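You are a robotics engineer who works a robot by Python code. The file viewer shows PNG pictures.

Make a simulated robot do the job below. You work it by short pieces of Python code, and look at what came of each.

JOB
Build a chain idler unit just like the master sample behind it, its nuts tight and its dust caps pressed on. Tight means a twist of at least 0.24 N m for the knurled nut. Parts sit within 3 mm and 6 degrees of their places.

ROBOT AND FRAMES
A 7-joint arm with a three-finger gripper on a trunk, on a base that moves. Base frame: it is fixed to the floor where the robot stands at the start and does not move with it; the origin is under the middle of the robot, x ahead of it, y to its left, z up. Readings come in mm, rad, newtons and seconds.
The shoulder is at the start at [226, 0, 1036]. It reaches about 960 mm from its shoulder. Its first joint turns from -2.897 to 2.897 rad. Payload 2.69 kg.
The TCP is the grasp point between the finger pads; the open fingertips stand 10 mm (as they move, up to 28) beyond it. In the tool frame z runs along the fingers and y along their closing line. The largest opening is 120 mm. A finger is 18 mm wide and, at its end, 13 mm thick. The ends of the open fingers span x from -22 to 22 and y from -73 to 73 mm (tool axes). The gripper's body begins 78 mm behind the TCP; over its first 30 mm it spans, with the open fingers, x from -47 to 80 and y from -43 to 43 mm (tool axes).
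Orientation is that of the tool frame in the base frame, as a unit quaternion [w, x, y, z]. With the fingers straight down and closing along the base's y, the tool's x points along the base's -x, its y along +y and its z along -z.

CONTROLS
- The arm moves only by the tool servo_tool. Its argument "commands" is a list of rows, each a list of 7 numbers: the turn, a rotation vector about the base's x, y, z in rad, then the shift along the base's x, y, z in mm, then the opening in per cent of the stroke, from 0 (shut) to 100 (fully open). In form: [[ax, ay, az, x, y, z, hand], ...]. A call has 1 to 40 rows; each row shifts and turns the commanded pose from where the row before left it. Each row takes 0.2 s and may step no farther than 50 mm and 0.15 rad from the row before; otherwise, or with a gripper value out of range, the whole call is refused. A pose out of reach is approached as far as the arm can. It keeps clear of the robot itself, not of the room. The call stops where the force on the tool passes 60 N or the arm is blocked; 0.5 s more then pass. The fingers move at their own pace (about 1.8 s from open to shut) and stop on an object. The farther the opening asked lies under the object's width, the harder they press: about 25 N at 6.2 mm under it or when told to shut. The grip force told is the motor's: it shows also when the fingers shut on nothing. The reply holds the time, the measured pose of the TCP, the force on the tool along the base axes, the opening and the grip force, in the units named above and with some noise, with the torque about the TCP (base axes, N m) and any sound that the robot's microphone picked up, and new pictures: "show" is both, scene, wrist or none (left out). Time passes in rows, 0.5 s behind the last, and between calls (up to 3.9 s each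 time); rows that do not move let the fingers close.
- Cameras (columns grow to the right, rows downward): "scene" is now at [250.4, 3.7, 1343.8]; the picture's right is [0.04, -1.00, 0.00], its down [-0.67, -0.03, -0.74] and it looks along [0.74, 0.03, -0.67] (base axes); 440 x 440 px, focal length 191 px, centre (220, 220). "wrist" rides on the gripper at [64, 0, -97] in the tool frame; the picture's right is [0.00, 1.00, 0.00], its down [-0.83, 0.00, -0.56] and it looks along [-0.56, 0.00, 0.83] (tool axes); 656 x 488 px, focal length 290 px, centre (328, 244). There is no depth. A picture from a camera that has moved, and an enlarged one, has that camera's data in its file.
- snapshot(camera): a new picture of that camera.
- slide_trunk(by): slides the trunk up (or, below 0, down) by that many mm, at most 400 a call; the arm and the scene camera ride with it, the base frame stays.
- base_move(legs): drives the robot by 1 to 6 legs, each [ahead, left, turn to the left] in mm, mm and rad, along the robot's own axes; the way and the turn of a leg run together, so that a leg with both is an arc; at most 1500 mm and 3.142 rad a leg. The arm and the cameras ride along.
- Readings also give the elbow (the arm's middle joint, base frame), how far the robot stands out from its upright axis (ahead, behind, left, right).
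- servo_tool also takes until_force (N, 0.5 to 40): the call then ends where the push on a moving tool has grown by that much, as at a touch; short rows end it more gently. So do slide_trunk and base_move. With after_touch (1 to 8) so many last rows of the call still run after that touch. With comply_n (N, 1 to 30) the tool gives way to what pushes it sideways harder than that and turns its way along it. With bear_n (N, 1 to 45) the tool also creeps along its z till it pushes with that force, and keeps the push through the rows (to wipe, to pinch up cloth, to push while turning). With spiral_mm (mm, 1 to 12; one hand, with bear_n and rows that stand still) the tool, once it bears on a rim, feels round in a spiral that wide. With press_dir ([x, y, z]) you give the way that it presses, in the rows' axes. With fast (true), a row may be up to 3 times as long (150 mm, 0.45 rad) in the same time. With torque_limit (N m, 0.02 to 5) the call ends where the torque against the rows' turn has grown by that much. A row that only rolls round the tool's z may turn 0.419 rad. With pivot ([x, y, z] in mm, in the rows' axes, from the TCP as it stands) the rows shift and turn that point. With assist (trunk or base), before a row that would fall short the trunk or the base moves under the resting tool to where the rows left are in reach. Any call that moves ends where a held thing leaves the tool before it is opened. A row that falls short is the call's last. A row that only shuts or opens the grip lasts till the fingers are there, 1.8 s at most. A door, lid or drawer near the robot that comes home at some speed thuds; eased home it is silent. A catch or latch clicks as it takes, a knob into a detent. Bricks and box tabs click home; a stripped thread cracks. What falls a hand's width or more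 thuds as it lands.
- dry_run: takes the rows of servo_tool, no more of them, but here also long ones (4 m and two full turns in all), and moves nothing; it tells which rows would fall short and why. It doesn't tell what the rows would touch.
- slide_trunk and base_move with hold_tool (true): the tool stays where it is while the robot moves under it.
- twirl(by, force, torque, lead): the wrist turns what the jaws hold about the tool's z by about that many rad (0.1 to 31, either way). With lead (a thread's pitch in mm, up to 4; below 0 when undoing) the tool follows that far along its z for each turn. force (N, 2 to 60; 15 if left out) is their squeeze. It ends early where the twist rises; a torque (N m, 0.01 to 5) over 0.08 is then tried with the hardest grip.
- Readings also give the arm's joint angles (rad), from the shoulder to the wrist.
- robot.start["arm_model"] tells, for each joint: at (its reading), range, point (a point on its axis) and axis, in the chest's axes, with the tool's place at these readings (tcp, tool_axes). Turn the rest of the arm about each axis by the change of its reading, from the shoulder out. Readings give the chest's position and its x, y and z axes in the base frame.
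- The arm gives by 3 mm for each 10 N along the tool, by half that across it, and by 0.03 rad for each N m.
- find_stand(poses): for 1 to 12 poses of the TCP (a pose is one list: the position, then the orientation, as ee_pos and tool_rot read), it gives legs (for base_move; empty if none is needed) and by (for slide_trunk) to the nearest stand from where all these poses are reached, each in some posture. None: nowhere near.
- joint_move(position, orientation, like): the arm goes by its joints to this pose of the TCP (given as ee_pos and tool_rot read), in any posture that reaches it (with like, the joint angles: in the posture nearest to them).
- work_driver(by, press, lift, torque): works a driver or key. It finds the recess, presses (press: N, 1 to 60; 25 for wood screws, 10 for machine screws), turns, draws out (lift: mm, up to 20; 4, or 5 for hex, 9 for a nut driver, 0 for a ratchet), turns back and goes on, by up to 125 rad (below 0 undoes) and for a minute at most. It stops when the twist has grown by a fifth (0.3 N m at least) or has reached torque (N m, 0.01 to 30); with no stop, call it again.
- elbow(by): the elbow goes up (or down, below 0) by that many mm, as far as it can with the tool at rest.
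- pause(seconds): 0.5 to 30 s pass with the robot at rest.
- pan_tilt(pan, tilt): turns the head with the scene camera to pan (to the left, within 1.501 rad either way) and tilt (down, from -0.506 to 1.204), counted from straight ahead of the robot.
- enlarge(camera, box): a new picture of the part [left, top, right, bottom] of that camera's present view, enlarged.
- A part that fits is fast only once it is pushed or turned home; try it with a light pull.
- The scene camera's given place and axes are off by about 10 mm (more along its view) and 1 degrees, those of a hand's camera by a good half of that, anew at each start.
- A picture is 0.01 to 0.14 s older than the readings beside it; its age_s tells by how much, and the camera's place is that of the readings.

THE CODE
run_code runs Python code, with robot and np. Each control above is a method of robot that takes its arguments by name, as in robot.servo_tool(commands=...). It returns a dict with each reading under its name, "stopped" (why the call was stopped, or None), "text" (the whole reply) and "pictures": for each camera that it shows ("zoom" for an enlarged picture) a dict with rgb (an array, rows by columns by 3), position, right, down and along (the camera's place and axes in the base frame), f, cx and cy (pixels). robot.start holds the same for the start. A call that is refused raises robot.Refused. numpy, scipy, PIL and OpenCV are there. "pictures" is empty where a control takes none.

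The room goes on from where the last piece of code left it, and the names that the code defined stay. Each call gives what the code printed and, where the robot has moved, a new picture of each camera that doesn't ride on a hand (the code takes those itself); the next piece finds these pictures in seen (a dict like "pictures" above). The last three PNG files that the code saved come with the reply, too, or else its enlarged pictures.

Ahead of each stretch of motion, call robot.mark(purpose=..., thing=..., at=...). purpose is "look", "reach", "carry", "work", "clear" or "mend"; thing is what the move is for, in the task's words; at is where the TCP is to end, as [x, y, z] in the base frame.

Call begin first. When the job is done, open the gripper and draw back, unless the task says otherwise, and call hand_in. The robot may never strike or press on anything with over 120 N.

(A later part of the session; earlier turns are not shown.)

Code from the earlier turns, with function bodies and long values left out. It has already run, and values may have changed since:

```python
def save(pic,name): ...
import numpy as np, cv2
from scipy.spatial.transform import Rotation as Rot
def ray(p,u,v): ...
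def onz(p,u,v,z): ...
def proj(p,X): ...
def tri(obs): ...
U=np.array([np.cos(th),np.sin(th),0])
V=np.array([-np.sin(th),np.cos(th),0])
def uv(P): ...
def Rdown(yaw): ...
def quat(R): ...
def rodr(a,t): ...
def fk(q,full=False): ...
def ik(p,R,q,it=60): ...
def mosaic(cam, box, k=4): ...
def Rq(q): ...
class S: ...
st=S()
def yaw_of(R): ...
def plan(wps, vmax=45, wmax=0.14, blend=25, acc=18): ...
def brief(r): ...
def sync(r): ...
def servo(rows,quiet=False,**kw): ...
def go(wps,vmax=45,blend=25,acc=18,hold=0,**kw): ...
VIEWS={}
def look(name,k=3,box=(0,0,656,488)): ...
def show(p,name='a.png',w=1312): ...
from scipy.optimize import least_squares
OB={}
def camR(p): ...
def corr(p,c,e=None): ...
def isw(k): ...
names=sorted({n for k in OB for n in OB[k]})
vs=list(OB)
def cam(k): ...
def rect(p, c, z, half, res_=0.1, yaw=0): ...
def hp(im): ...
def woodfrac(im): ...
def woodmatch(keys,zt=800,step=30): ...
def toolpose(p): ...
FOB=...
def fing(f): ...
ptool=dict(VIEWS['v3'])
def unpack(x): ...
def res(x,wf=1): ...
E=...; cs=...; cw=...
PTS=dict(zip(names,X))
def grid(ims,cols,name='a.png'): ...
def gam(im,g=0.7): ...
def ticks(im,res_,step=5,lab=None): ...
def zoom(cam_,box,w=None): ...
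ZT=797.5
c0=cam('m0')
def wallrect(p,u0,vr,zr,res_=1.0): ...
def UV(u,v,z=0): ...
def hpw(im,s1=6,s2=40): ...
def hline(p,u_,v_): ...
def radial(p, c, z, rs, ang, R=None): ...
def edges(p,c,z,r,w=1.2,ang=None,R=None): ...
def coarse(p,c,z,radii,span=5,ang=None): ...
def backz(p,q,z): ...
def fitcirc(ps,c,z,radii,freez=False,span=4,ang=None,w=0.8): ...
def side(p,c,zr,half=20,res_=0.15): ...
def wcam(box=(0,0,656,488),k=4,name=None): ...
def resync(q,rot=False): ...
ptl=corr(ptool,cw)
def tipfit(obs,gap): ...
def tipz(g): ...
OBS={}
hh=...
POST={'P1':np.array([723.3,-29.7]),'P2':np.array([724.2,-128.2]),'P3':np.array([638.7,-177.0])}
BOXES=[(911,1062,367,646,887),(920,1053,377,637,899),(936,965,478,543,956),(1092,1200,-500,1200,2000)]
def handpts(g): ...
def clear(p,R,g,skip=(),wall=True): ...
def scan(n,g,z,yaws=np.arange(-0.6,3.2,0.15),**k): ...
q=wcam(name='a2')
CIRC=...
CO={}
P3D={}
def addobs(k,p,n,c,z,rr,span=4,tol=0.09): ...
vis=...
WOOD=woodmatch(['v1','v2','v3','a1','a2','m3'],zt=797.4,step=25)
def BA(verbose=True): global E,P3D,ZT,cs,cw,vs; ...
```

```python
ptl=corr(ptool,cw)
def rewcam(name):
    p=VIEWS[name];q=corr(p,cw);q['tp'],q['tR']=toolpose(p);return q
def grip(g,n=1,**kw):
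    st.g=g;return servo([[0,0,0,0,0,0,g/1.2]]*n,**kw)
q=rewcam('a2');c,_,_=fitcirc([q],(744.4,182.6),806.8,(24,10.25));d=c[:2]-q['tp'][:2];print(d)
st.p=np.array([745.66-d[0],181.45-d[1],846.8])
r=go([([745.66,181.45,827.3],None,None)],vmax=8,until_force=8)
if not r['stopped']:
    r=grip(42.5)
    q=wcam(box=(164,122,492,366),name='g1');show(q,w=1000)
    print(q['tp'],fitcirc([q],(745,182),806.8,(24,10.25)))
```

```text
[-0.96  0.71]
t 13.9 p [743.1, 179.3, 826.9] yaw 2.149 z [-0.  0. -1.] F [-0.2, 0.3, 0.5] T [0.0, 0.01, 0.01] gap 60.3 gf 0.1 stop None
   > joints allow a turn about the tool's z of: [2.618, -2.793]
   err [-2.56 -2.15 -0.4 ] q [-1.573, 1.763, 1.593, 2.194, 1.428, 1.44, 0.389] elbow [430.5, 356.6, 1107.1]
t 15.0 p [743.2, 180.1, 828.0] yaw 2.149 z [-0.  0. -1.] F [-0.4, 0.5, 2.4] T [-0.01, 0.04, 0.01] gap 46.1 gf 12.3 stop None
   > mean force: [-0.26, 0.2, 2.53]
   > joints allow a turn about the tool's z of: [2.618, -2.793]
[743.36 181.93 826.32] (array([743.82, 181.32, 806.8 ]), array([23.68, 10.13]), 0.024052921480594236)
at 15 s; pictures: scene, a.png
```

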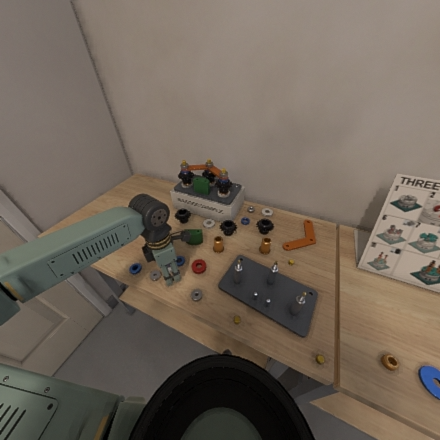

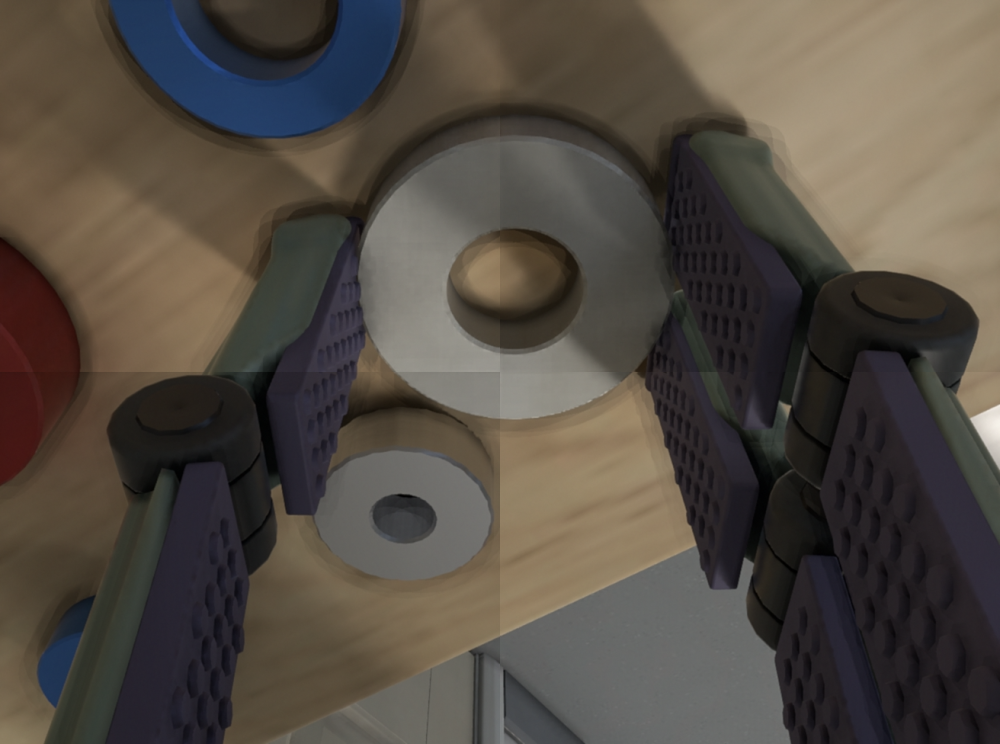

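```python
Dm=np.diag([-1.,1,-1])
def tcam(q):
    t=dict(q)
    for k in ('position','right','down','along'): t[k]=Dm@ptl[k]
    return t
def fitT(q,c,z,radii,span=3,ang=None,w=0.8,it=3):
    # circle of known radii in the hand's frame (x ahead of the camera, y left, z up); depth from its size
    t=tcam(q);c=np.array(c[:2],float)
    for i in range(it):
        c_,r_,e=fitcirc([t],c,z,radii,span=span if i==0 else 0,ang=ang,w=w)
        s=radii[0]/r_[0];P=t['position']+(c_-t['position'])*s;c,z=P[:2],P[2]
    return P,r_,e
print(fitT(q,(0,0),-20,(24.03,10.26)))
robot.mark(purpose='carry',thing='first washer to the left post',at=[723.3,-29.6,839])
r=go([([745.7,181.5,875],None,None),([738,110,956],1.95,None),([723.3,-29.6,956],1.7,None)],blend=40)
q=wcam(name='h1');show(q);print(q['tp'])
print(fitT(q,(0,0),-20,(24.03,10.26)))
```

```text
(array([  0.23,  -0.01, -21.32]), array([24.03, 10.29]), 0.025155516121667887)
t 17.3 p [723.1, -27.9, 955.7] yaw 1.702 z [-0.    0.01 -1.  ] F [0.4, 0.6, -0.6] T [-0.01, -0.01, -0.04] gap 46.1 gf 12.0 stop None
   > joints allow a turn about the tool's z of: [2.793, -0.873]
   err [-0.2  1.7 -0.3] q [-1.152, 1.934, 1.237, 2.285, 1.082, 1.576, 0.25] elbow [558.3, 292.0, 1174.5]
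[723.07 -28.83 954.83]
(array([  0.77,   0.01, -22.24]), array([23.92, 10.33]), 0.1376820015080078)
at 17 s; pictures: scene, a.png
```

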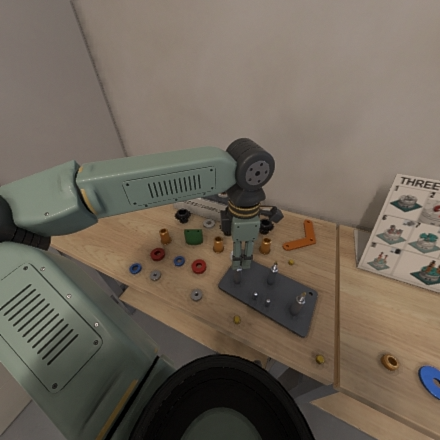

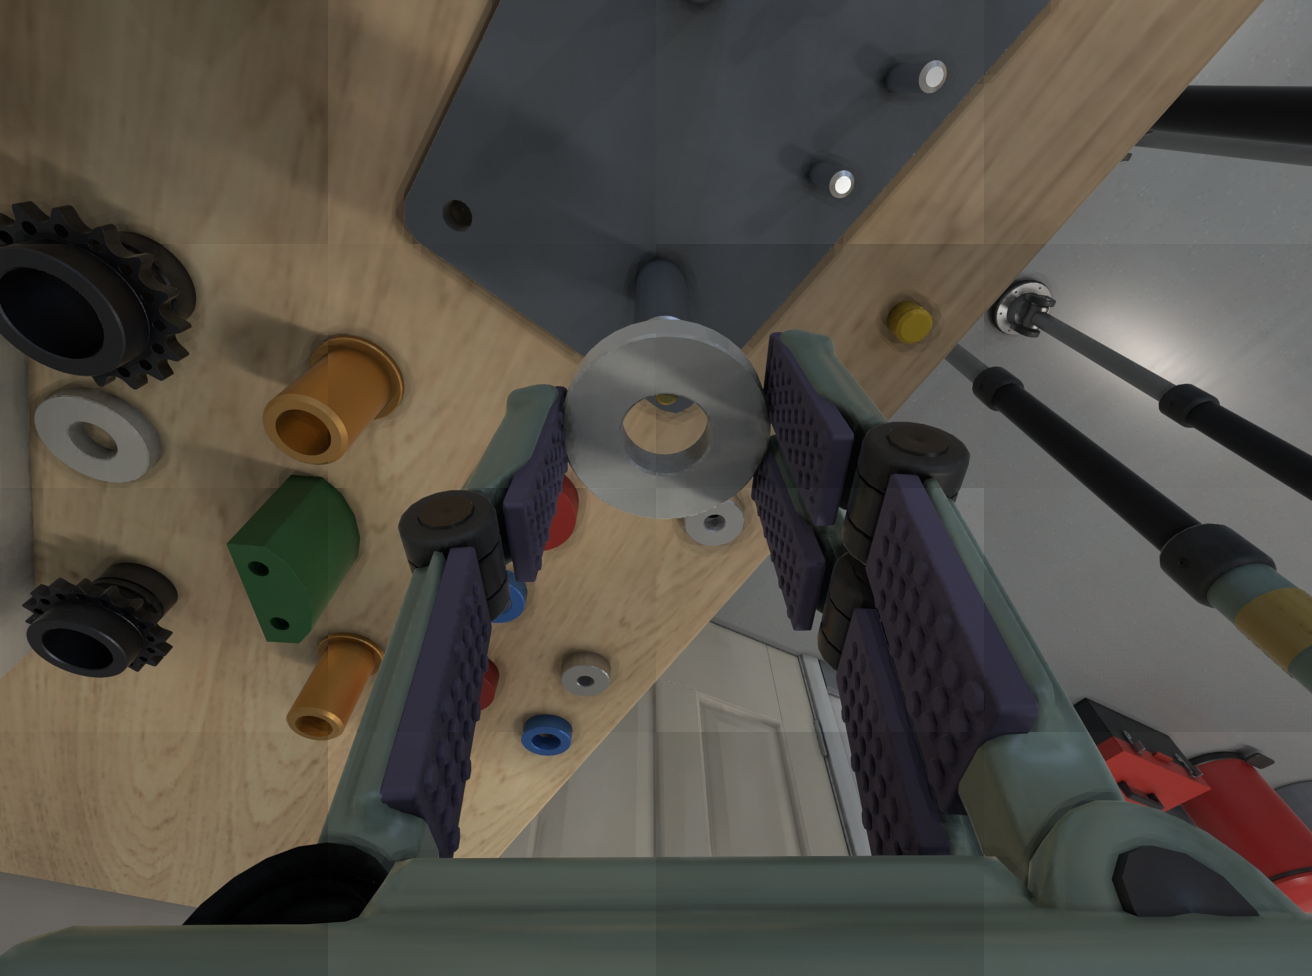

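```python
LM={n:(P3D[n].copy(),CIRC[n[:3]][1]) for n in ['pinL','pinR','holeL','holeR']}
for n in ['P1','P2','P3']: LM[n]=(np.r_[P3D[n][:2],880.8],(10.02,));POST[n]=P3D[n][:2].copy()
LM['nutB']=(P3D['nutB'].copy(),CIRC['nut'][1]);LM['bushC']=(P3D['bushC'].copy(),(10.1,))
def locate(q,ns,verbose=True,tol=0.12):
    # true hand pose from landmarks; returns corrected camera
    Ed=[]
    for n in ns:
        P,rr=LM[n];u_=proj(q,P)
        if not(20<u_[0]<q['rgb'].shape[1]-20 and 20<u_[1]<q['rgb'].shape[0]-20): continue
        c,r_,e=fitcirc([q],P,P[2],rr,span=3)
        ok=e<tol and abs(r_[0]-rr[0])<0.3
        if verbose: print('  ',n,c[:2]-P[:2],r_,round(e,3),'' if ok else 'SKIP')
        if ok: Ed.append((P,proj(q,c)))
    if not Ed: print('no landmarks');return q
    Ps=np.array([e[0] for e in Ed]);Us=np.array([e[1] for e in Ed]);tp=q['tp']
    def mv(x):
        R=Rot.from_rotvec(x[:3]).as_matrix();o=dict(q)
        o['position']=tp+R@(q['position']-tp)+x[3:]
        for k in ('right','down','along'): o[k]=R@q[k]
        o['tp']=tp+x[3:];o['tR']=R@q['tR'];return o
    s=least_squares(lambda x:np.r_[((proj(mv(x),Ps)-Us)/1.0).ravel(),x[:3]/0.0015,x[3:]/0.8],np.zeros(6),x_scale=[.001]*3+[1]*3,loss='soft_l1')
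    o=mv(s.x)
    if verbose: print('   pose',o['tp'],'shift',s.x[3:],'tilt',o['tR'][:2,2]*1000,'yaw %.4f'%yaw_of(o['tR']),'res',np.abs(s.fun[:-6]).max().round(2))
    return o
ql=locate(q,['pinL','pinR','holeL'])
t=tcam(q)
grid([ticks(gam(rect(t,(0,0),-21.3,30,0.1)),0.1),ticks(gam(rect(ql,POST['P1'],913,30,0.1)),0.1)],2)
```

```text
pinL [-0.38 -0.07] [4.03] 0.011 
   pinR [-0.33 -0.1 ] [4.03] 0.013 
   holeL [-0.78  0.14] [5.5] 0.046 
   pose [723.63 -28.83 955.2 ] shift [0.56 0.   0.36] tilt [-2.58  4.62] yaw 1.7065 res 0.48
at 17 s; pictures: a.png
```

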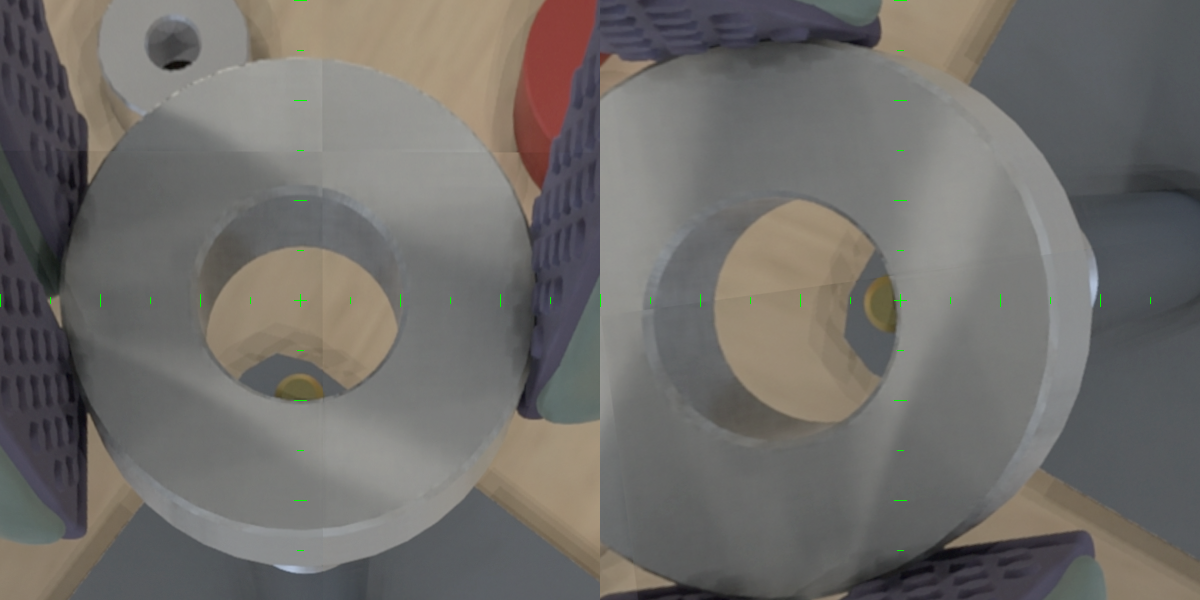

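```python
def aim(ql,held,target,z,yaw):
    # TCP place that puts the held point (hand frame) on the target
    st.p=ql['tp'].copy();st.R=ql['tR'].copy()
    off=Rot.from_euler('z',yaw).apply([held[0],held[1],0])
    return np.array([target[0]-off[0],target[1]-off[1],z])
T=aim(ql,(0.25,0),POST['P1'],839,1.7);print(T)
r=go([([T[0],T[1],940],1.7,None),(T,1.7,None)],vmax=5,acc=4,until_force=8)
q=wcam(name='s1');show(q);print(q['tp'])
```

```text
[723.28 -29.82 839.  ]
t 22.4 p [720.4, -30.1, 840.8] yaw 1.694 z [ 0. -0. -1.] F [2.0, 3.0, 2.4] T [0.02, -0.04, -0.05] gap 44.4 gf 7.2 stop None
   > joints allow a turn about the tool's z of: [2.793, -3.142]
   err [-2.88 -0.28  1.8 ] q [-1.112, 1.824, 1.539, 2.393, 1.377, 1.405, 0.183] elbow [581.4, 298.3, 1128.2]
[721.58 -30.28 840.55]
at 22 s; pictures: scene, a.png
```

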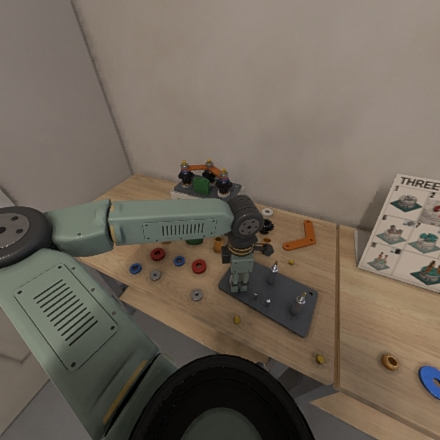

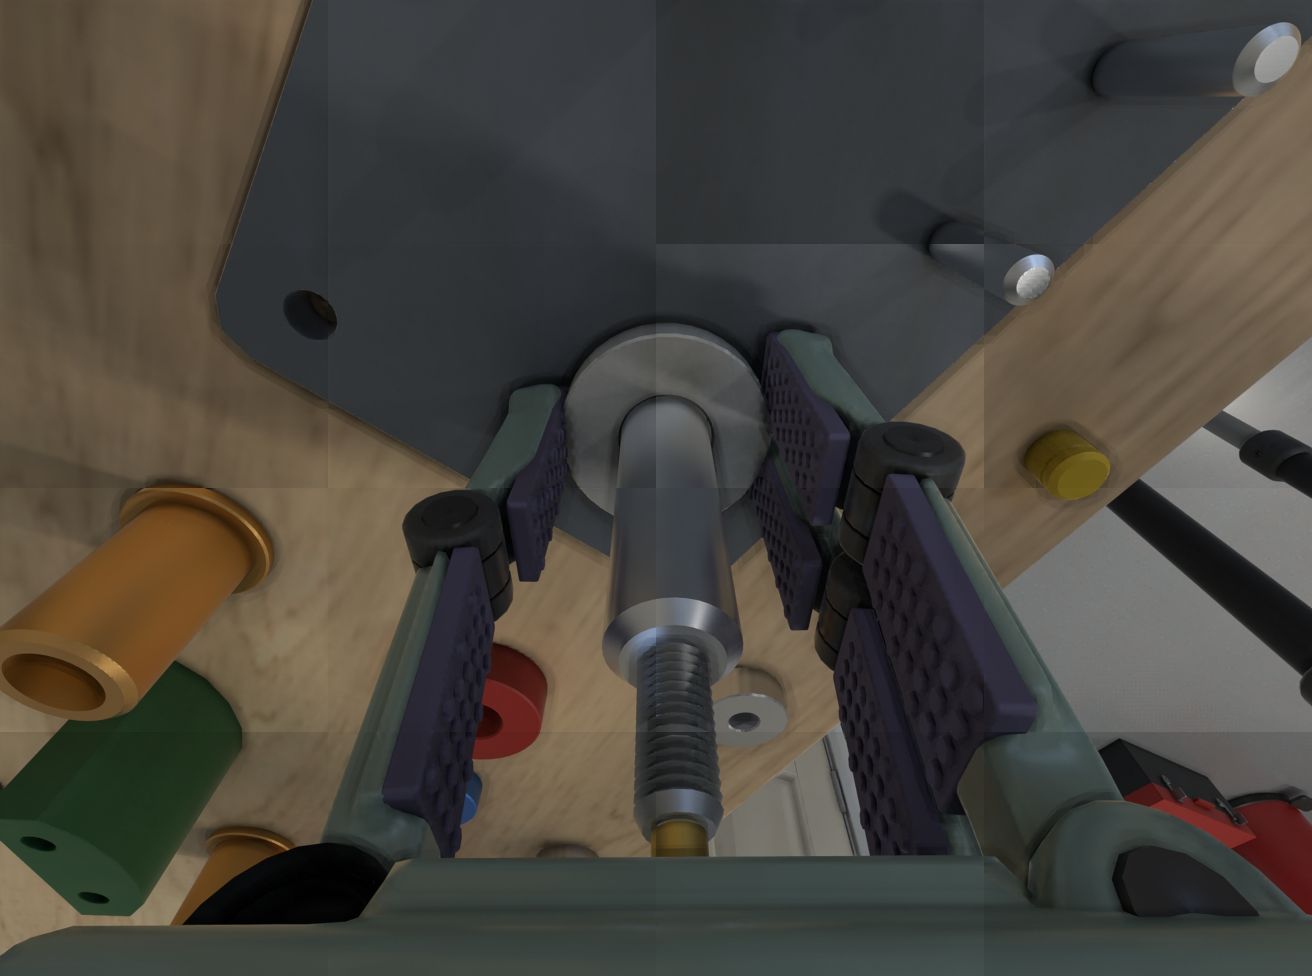

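```python
qs=locate(q,['pinL','pinR','holeL'])
h1=ql
for n in ['G1','G2']: print(n,*fitcirc([h1,cam('v3'),cam('m3')],PTS[n],853.5,(4.3,),True,span=2.5))
grid([ticks(gam(rect(p,(887.5,125.5),853.5,45,0.15),0.55),0.15) for p in (h1,cam('v3'))],2)
```

```text
pinL [-1.39 -0.24] [4.01] 0.048 
   pinR [-1.52 -0.45] [4.] 0.035 
   holeL [-1.01 -0.17] [5.53] 0.042 
   pose [722.72 -29.96 840.15] shift [ 1.14  0.32 -0.4 ] tilt [ 2.55 -0.23] yaw 1.6986 res 0.49
G1 [888.23 108.13 853.16] [4.28] 0.17963408020395644
G2 [886.93 144.06 853.11] [4.27] 0.21115454130622435
at 22 s; pictures: a.png
```

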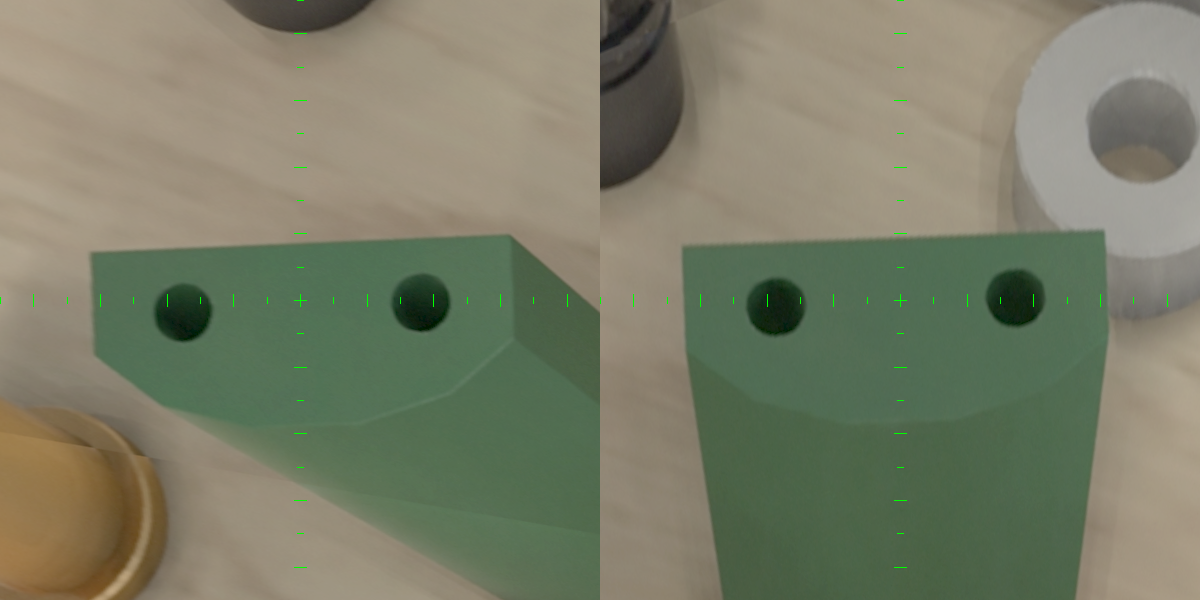

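```python
def dry(wps,p0=None,R0=None):
    p=st.p.copy();y=yaw_of(st.R) if R0 is None else R0;rows=[]
    for P,yw in wps:
        P=np.array(P,float);yw=y if yw is None else yw
        rows.append([0,0,float(yw-y),*map(float,P-p),50]);p,y=P,yw
    print(robot.dry_run(commands=rows)['text'])
st.p=qs['tp'].copy()
dry([([723,-30,956],None),([883,126,900],1.607),([883,126,856],None),([883,126,900],None),([800,20,990],2.9),([665,-95,990],4.193),([665,-95,868],None)])
```

```text
every row is in reach
at 22 s; pictures: scene
```

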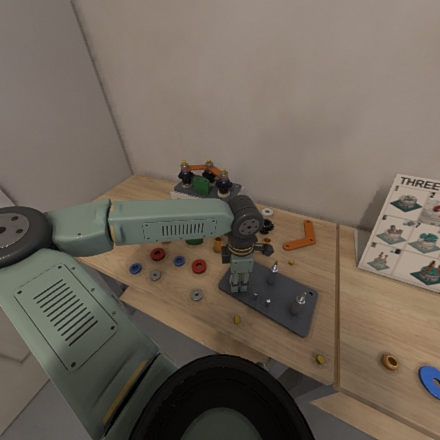

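```python
robot.mark(purpose='clear',thing='first washer on the left post',at=[723,-30,958])
r=grip(56)
robot.mark(purpose='reach',thing='green chain guide',at=[883,126,856])
x,y=st.p[:2]
r=go([([x,y,960],1.7,56),([830,80,945],1.63,48),([883,125.9,893],1.607,44)],blend=28)
q=wcam(name='a3');show(q);print(q['tp'])
for n,c in [('G1',(888.2,108.1)),('G2',(887,144))]: print(n,*fitcirc([q],c,853.2,(4.28,),span=3))
```

```text
t 23.4 p [720.4, -30.0, 840.6] yaw 1.694 z [ 0. -0. -1.] F [-0.5, -0.5, -0.4] T [-0.02, -0.01, -0.01] gap 56.1 gf 0.0 stop None
   > mean force: [-0.25, 0.38, 0.23]
   > joints allow a turn about the tool's z of: [2.793, -3.142]
t 26.2 p [882.1, 126.0, 892.4] yaw 1.599 z [-0. -0. -1.] F [0.4, -0.8, 0.3] T [-0.01, 0.03, -0.02] gap 44.1 gf 0.1 stop None
   > joints allow a turn about the tool's z of: [2.094, -4.014]
   err [-0.9  0.1 -0.6] q [-1.15, 1.754, 1.485, 1.773, 1.372, 1.616, 0.911] elbow [572.2, 308.6, 1105.1]
[881.16 127.63 891.25]
G1 [887.44 109.3  853.2 ] [4.39] 0.043431179954106724
G2 [886.   145.11 853.2 ] [4.41] 0.033593760476429146
at 26 s; pictures: scene, a.png
```

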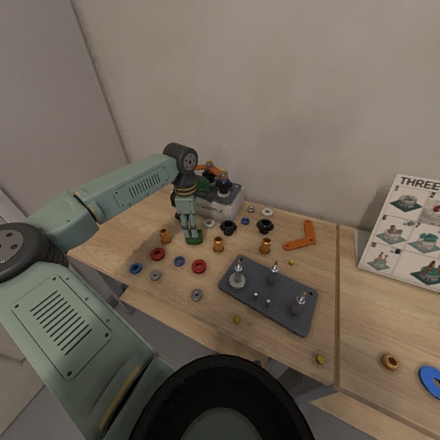

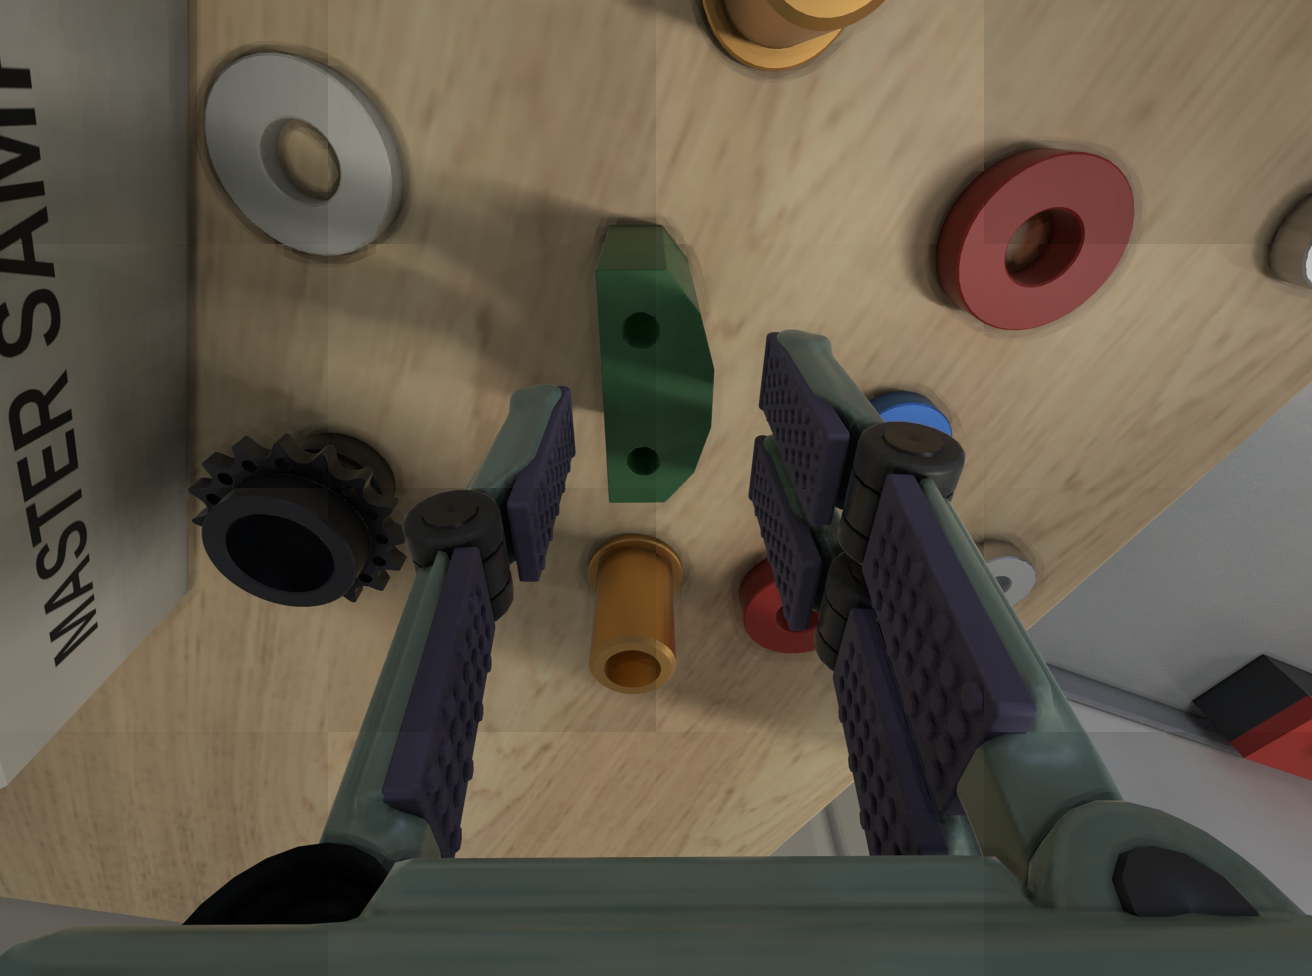

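```python
resync(q,True);st.p[2]=892
r=go([([882.2,127.0,856],1.611,None)],vmax=15,acc=10)
r=grip(21)
q=wcam(box=(164,122,492,488),name='g2');show(q,w=900)
t=tcam(q)
for c in [(-18,-4.5),(18,-4.5)]: print(*fitcirc([t],c,-2.8,(4.35,),span=3))
```

```text
t 27.3 p [882.5, 125.2, 857.3] yaw 1.599 z [-0. -0. -1.] F [0.4, -0.3, -0.7] T [0.04, 0.01, 0.0] gap 44.1 gf 0.1 stop None
   > joints allow a turn about the tool's z of: [2.094, -4.014]
   err [ 0.3 -1.8  1.3] q [-1.147, 1.712, 1.541, 1.791, 1.424, 1.569, 0.901] elbow [571.5, 310.3, 1087.7]
t 28.5 p [882.4, 125.1, 857.3] yaw 1.599 z [-0. -0. -1.] F [-0.1, -0.4, 0.6] T [0.0, 0.0, 0.01] gap 28.2 gf 24.5 stop None
   > mean force: [-0.05, -0.11, -0.03]
   > joints allow a turn about the tool's z of: [2.094, -4.014]
[-17.23  -4.13  -2.8 ] [4.38] 0.037766737332743716
[18.65 -4.04 -2.8 ] [4.43] 0.044018687678578416
at 29 s; pictures: scene, a.png
```

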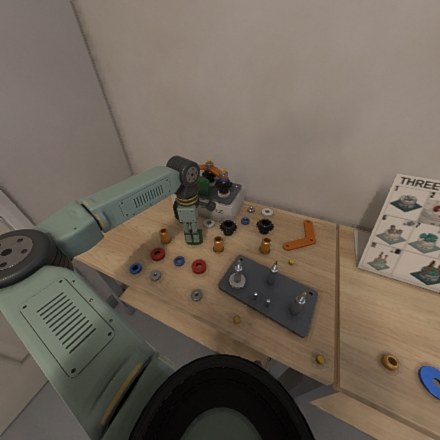

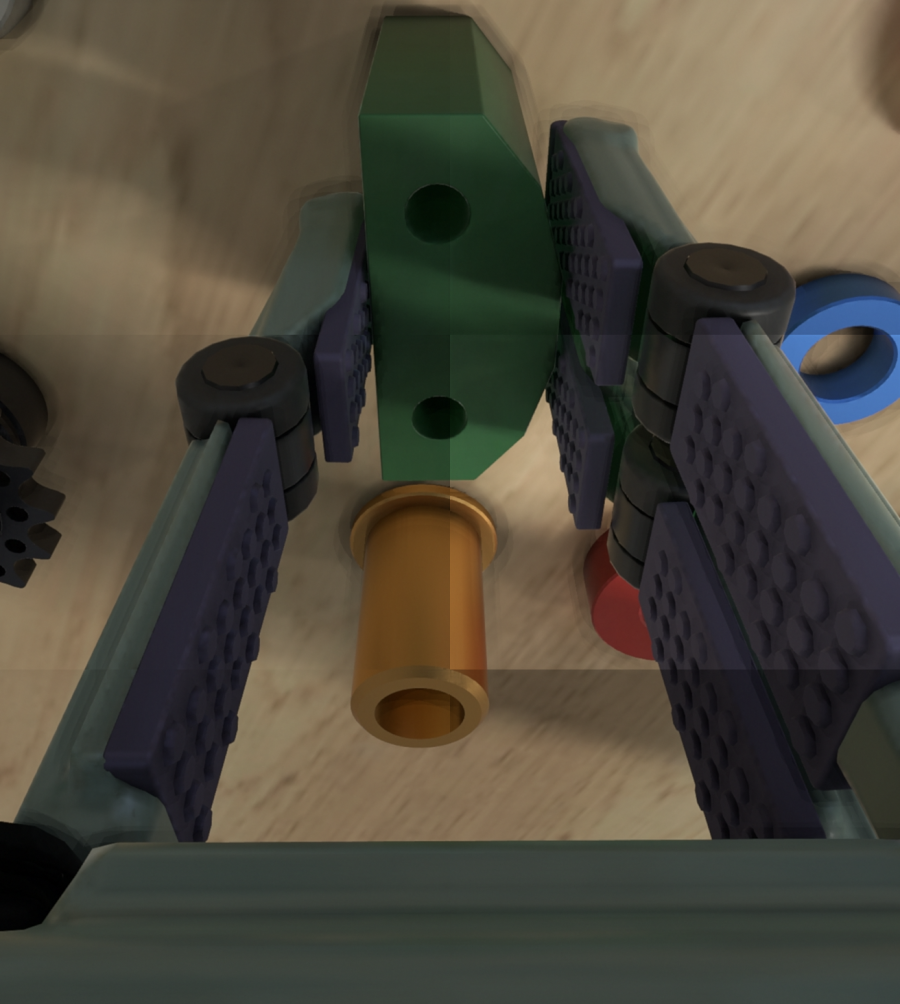

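```python
pm=(LM['pinL'][0]+LM['pinR'][0])/2;dd=LM['pinR'][0]-LM['pinL'][0];yG=float(np.arctan2(dd[1],dd[0])+2*np.pi)-0.0025;print(pm,yG,np.linalg.norm(dd))
off=Rot.from_euler('z',yG).apply([0.9,-4.1,0]);TG=pm-off;print(TG)
robot.mark(purpose='carry',thing='green chain guide onto its two pins',at=[float(TG[0]),float(TG[1]),868])
r=go([([882.2,127,925],1.611,None),([800,50,992],2.6,None),([TG[0],TG[1],992],yG,None),([TG[0],TG[1],912],yG,None)],blend=40)
q=wcam(name='h2');show(q);print(q['tp'])
t=tcam(q)
for c in [(-17.2,-4.1),(18.7,-4.1)]: print(*fitcirc([t],c,-3.1,(4.35,),span=3))
```

```text
[661.65 -92.32 839.99] 4.19038933327255 35.961021197734716
[665.65 -93.58 839.99]
t 33.7 p [664.8, -97.2, 913.0] yaw -2.106 z [-0.01 -0.01 -1.  ] F [0.5, 0.2, -1.0] T [0.01, -0.01, -0.01] gap 28.2 gf 24.4 stop None
   > joints allow a turn about the tool's z of: [5.76, -0.524]
   err [-0.85 -3.62  1.  ] q [-0.969, 1.89, 1.283, 2.461, 1.145, 1.492, -2.552] elbow [613.9, 262.5, 1159.7]
[664.37 -95.2  912.34]
[-17.07  -4.16  -3.1 ] [4.47] 0.03519595456391933
[18.87 -4.12 -3.1 ] [4.46] 0.03542559798074141
at 34 s; pictures: scene, a.png
```

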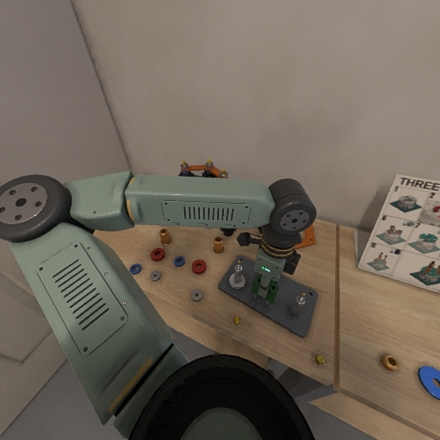

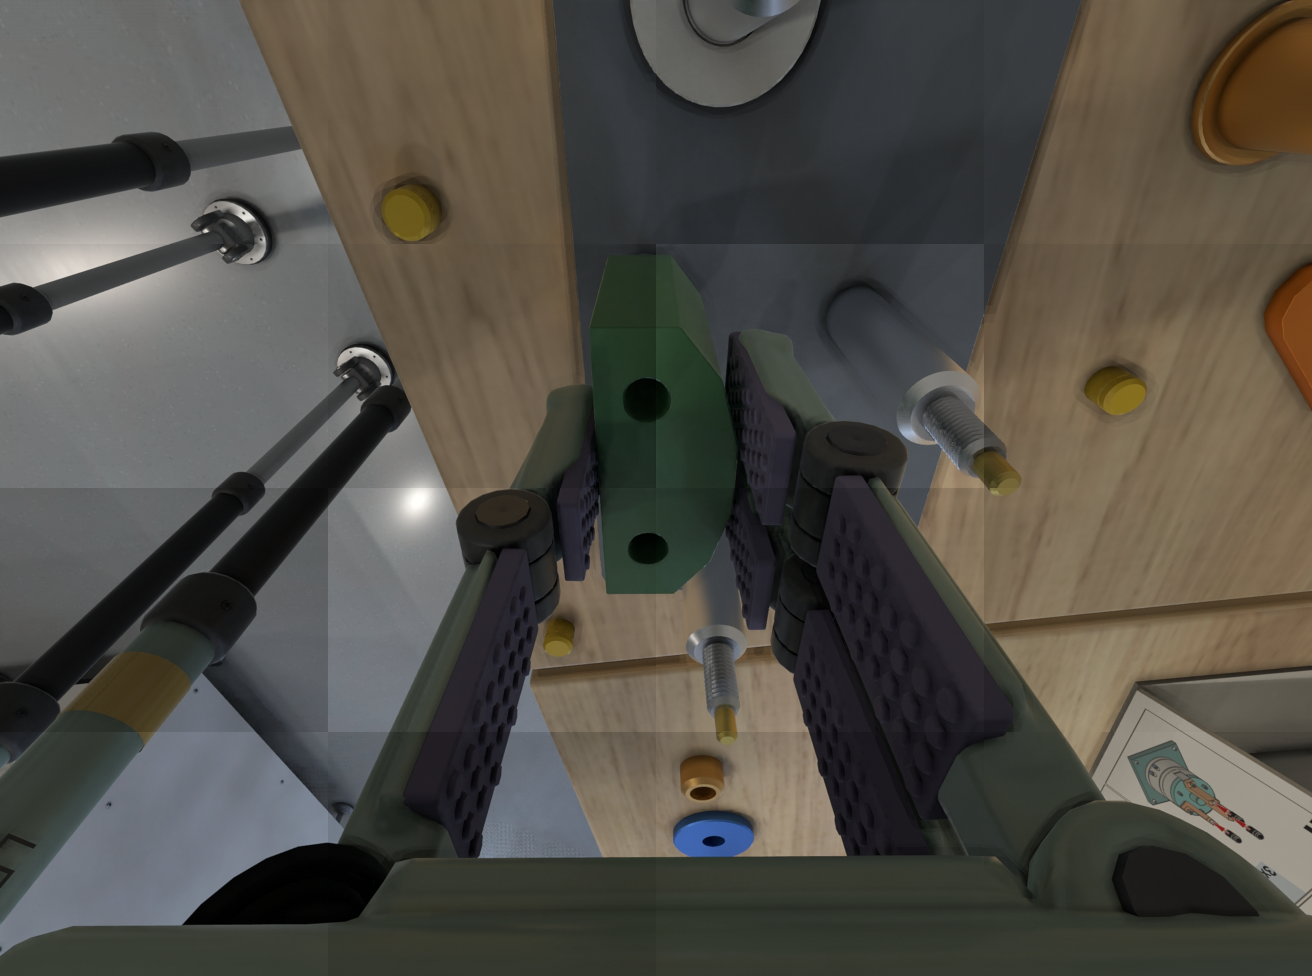

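```python
for n in ['cap1','cap2','cap3']:
    c,r_,e=fitcirc([cam('v1'),cam('v2')],OBS[n][:2],811.2,(6.7,),True,span=2.5,w=0.45);print(n,c,r_,e);LM[n]=(c,(float(r_[0]),))
ql=locate(q,['P2','P3','cap1','cap2'],tol=0.2)
print(fitcirc([ql],POST['P1'],818.8,(24.03,),span=2,ang=np.radians(np.linspace(180,280,40))),POST['P1'])
grid([ticks(gam(rect(ql,LM[n][0],LM[n][0][2],16,0.08)),0.08) for n in ['P2','P3','cap1']],3)
```

```text
cap1 [614.15 -27.29 812.01] [6.7] 0.09612961619691607
cap2 [ 801.73 -209.04  808.83] [7.03] 0.08688558993987128
cap3 [ 536.51 -214.52  811.56] [6.69] 0.11552575052985059
   P2 [-1.76 -0.07] [10.] 0.03 
   P3 [-1.85  0.09] [10.] 0.028 
   cap1 [-1.91  0.12] [6.64] 0.183 
   cap2 [-1.84 -0.82] [7.48] 0.033 SKIP
   pose [666.17 -95.26 912.2 ] shift [ 1.8  -0.06 -0.14] tilt [-5.54 -5.11] yaw -2.1030 res 0.48
(array([722.68, -29.38, 818.8 ]), array([24.13]), 0.020858660595798995) [723.25 -29.57]
at 34 s; pictures: a.png
```

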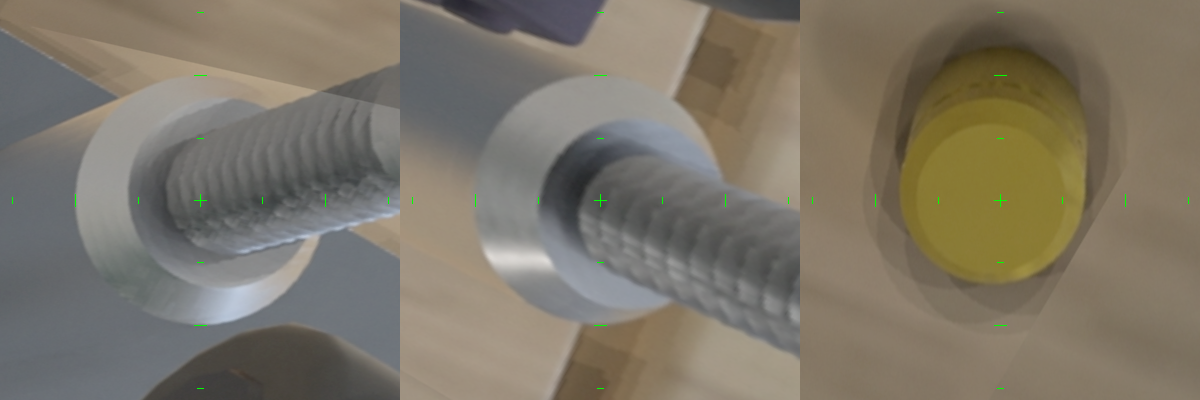

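```python
T=aim(ql,(0.9,-4.14),pm,867,yG+0.001);print(T)
r=go([([T[0],T[1],905],yG+0.001,None),(T,None,None)],vmax=4,acc=2.5,until_force=10,blend=3)
q=wcam(name='s2');show(q);print(q['tp'])
```

```text
[665.69 -93.6  867.  ]
t 36.6 p [664.0, -95.8, 868.7] yaw -2.093 z [ 0.  0. -1.] F [-0.4, 1.2, 6.6] T [-0.1, 0.05, -0.04] gap 28.2 gf 24.6 stop None
   > joints allow a turn about the tool's z of: [5.585, -0.524]
   err [-1.69 -2.2   1.7 ] q [-0.948, 1.861, 1.422, 2.501, 1.279, 1.429, -2.599] elbow [622.8, 260.4, 1146.3]
[664.79 -94.01 867.71]
at 37 s; pictures: scene, a.png
```

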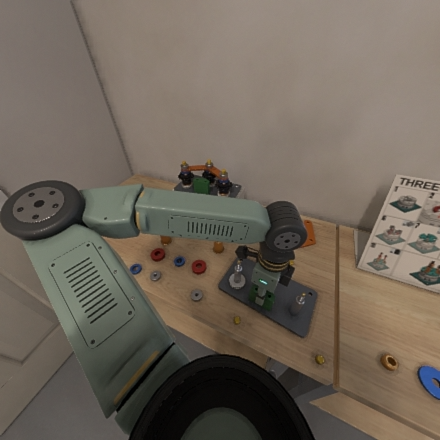

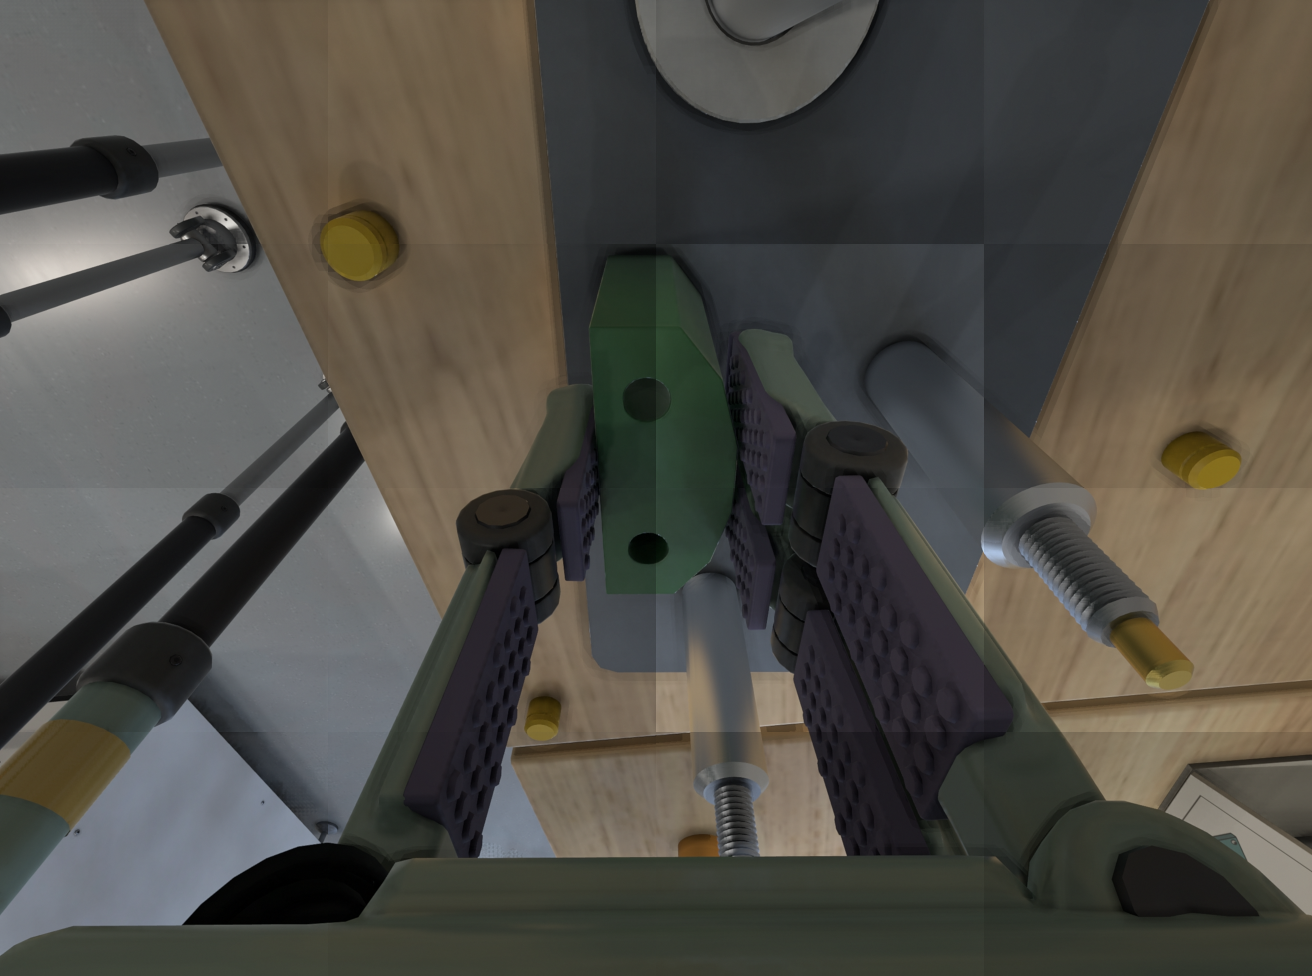

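```python
for n in ['washA','green1','green2']: OBS.pop(n)
for i,s_ in enumerate((-17,0,17)):
    P=pm+Rot.from_euler('z',yG).apply([s_,3,0]);OBS['green%d'%i]=(P[0],P[1],16,865.5)
OBS['washP1']=(*POST['P1'],24,819.4)
print(fitcirc([rewcam('a3')],OBS['washB'][:2],806.8,(24,10.26)),OBS['washB'])
Y=np.arange(-0.6,5.6,0.3)
scan('bushB',44,856,Y);scan('sprB',60,861,Y)
scan('washB',58,827.5,np.arange(-0.9,0.5,0.1))
sk=OBS.pop('sprB');print();scan('washB',58,827.5,np.arange(-0.9,0.5,0.1));OBS['sprB']=sk
im=VIEWS['a3'];qa=rewcam('a3')
grid([side(c0,OBS['sprB'],(770,880),40),side(qa,OBS['sprA'],(770,880),40)],2)
```

```text
(array([980.78,  81.46, 806.8 ]), array([23.89, 10.24]), 0.02814665502865843) (np.float64(981.6031916456327), np.float64(78.96778249865017), 24, 807.3)
bushB [(-0.6, 29.0, 'sprB'), (-0.3, 37.1, 'sprB'), (0.0, 36.8, 'sprB'), (0.3, 26.8, 'sprB'), (0.6, 18.4, 'sprB'), (0.9, 14.8, 'sprB'), (1.2, 15.6, 'sprB'), (1.5, 15.1, 'sprB'), (1.8, 19.7, 'sprB'), (2.1, 28.6, 'sprB'), (2.4, 38.6, 'sprB'), (2.7, 35.4, 'sprB'), (3.0, 27.7, 'sprB'), (3.3, 18.6, 'sprB'), (3.6, 12.2, 'sprB'), (3.9, 11.3, 'sprB'), (4.2, 15.1, 'sprB'), (4.5, 14.3, 'sprB'), (4.8, 11.0, 'sprB'), (5.1, 13.2, 'sprB'), (5.4, 20.9, 'sprB')]
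sprB [(-0.6, 11.3, 'box0'), (-0.3, 24.6, 'box0'), (0.0, 32.4, 'washB'), (0.3, 27.1, 'bushB'), (0.6, 18.8, 'bushB'), (0.9, 9.5, 'box0'), (1.2, -3.8, 'box0'), (1.5, -3.8, 'box0'), (1.8, -3.1, 'box0'), (2.1, 5.3, 'box0'), (2.4, 17.4, 'box0'), (2.7, 28.1, 'mRs'), (3.0, 15.8, 'mRs'), (3.3, 17.9, 'mRs'), (3.6, 12.7, 'box0'), (3.9, 2.5, 'box0'), (4.2, -9.0, 'box0'), (4.5, -4.2, 'box0'), (4.8, -4.3, 'box0'), (5.1, -8.3, 'box0'), (5.4, -0.1, 'box0')]
washB [(-0.9, -11.8, 'box0'), (-0.8, -8.2, 'box0'), (-0.7, -4.3, 'box0'), (-0.6, 0.0, 'box0'), (-0.5, 4.7, 'box0'), (-0.4, 4.4, 'sprB'), (-0.3, 3.9, 'sprB'), (-0.2, 4.6, 'sprB'), (-0.1, 6.4, 'sprB'), (-0.0, 4.4, 'box0'), (0.1, 0.2, 'box0'), (0.2, -3.6, 'box0'), (0.3, -7.0, 'box0'), (0.4, -10.0, 'box0')]

washB [(-0.9, -11.8, 'box0'), (-0.8, -8.2, 'box0'), (-0.7, -4.3, 'box0'), (-0.6, 0.0, 'box0'), (-0.5, 4.7, 'box0'), (-0.4, 6.5, 'box1'), (-0.3, 6.5, 'box1'), (-0.2, 6.5, 'box1'), (-0.1, 6.5, 'box1'), (-0.0, 4.4, 'box0'), (0.1, 0.2, 'box0'), (0.2, -3.6, 'box0'), (0.3, -7.0, 'box0'), (0.4, -10.0, 'box0')]
at 37 s; pictures: a.png
```

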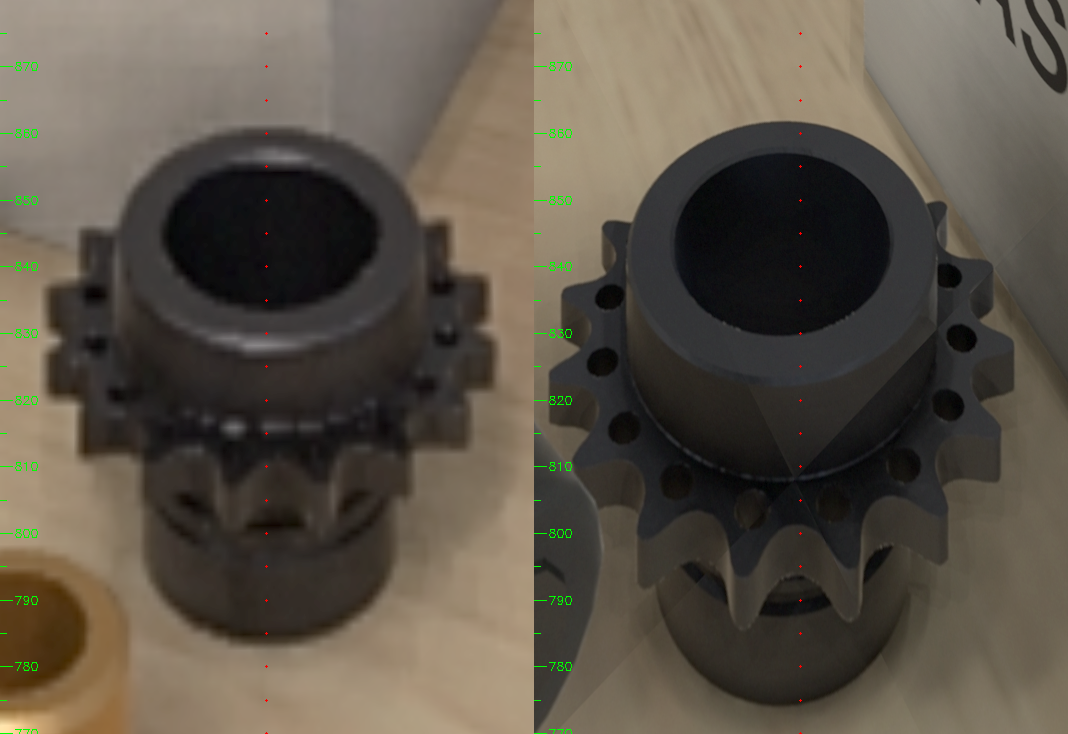

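```python
CIRC['spr']=(844.9,(22.9,15.8));CIRC['was']=(806.8,(24.03,10.26));CIRC['bus']=(850.5,(10.1,13.7))
st.yaw=yG
def planY(wps):
    # split big turns so that they go the intended way round
    out=[];p=st.p.copy();y=st.yaw;g=st.g
    for P,yw,gp in wps:
        P=np.array(P,float);yw=y if yw is None else yw;gp=g if gp is None else gp
        n=int(abs(yw-y)//2.8)+1
        for i in range(1,n+1): out.append((p+(P-p)*i/n,y+(yw-y)*i/n,g+(gp-g)*i/n))
        p,y,g=P,yw,gp
    return out,y
def mv(wps,**k):
    w,y=planY(wps);r=go(w,**k)
    st.yaw=y if not r['stopped'] else y+((yaw_of(st.R)-y+np.pi)%(2*np.pi)-np.pi)
    return r
def release(g,thing,zup):
    robot.mark(purpose='clear',thing=thing,at=[float(st.p[0]),float(st.p[1]),zup]);return grip(g,quiet=True)
def spot(n,name,span=5,big=False):
    q=wcam(name=name);z,rr=CIRC[n[:3]]
    c,r_,e=fitcirc([q],OBS[n][:2],z,rr,span=span)
    d=c[:2]-OBS[n][:2];ok=e<0.12 and abs(r_[0]-rr[0])<0.35
    print('spot',n,c,r_,round(e,3),'moved',d,'rel',c-q['tp'],'tilt',q['tR'][:2,2]*1000,'OK' if ok else 'BAD')
    return q,c,ok
qs=locate(q,['P2','P3'],tol=0.2);st.p=np.array([665.7,-93.6,867.3])
release(42,'green chain guide on its pins',955)
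c=OBS['bushB'];robot.mark(purpose='reach',thing='first bronze bushing',at=[float(c[0]),float(c[1]),854])
r=mv([([665.7,-93.6,965],None,42),([790,-10,960],2.9,44),([c[0],c[1],892],2.4,46)],blend=30)
q,c,ok=spot('bushB','a4');show(q)
```

```text
P2 [-1.41  0.41] [9.88] 0.031 
   P3 [-0.61  0.77] [9.88] 0.037 
   pose [665.93 -93.6  868.44] shift [1.14 0.42 0.73] tilt [0.37 3.35] yaw -2.0879 res 0.26
t 42.3 p [857.0, 32.2, 891.3] yaw 2.401 z [ 0.01 -0.   -1.  ] F [-0.5, -0.1, 0.3] T [0.0, 0.02, 0.0] gap 44.8 gf 0.0 stop None
   > joints allow a turn about the tool's z of: [3.142, -2.967]
   err [-0.06 -2.32 -0.7 ] q [-1.033, 1.655, 1.398, 1.925, 1.431, 1.698, -0.164] elbow [606.4, 289.9, 1077.8]
spot bushB [853.94  35.04 850.5 ] [10.17 14.06] 0.017 moved [-3.12  0.53] rel [ -2.33   1.4  -40.82] tilt [ 3.15 -5.32] OK
at 42 s; pictures: scene, a.png
```

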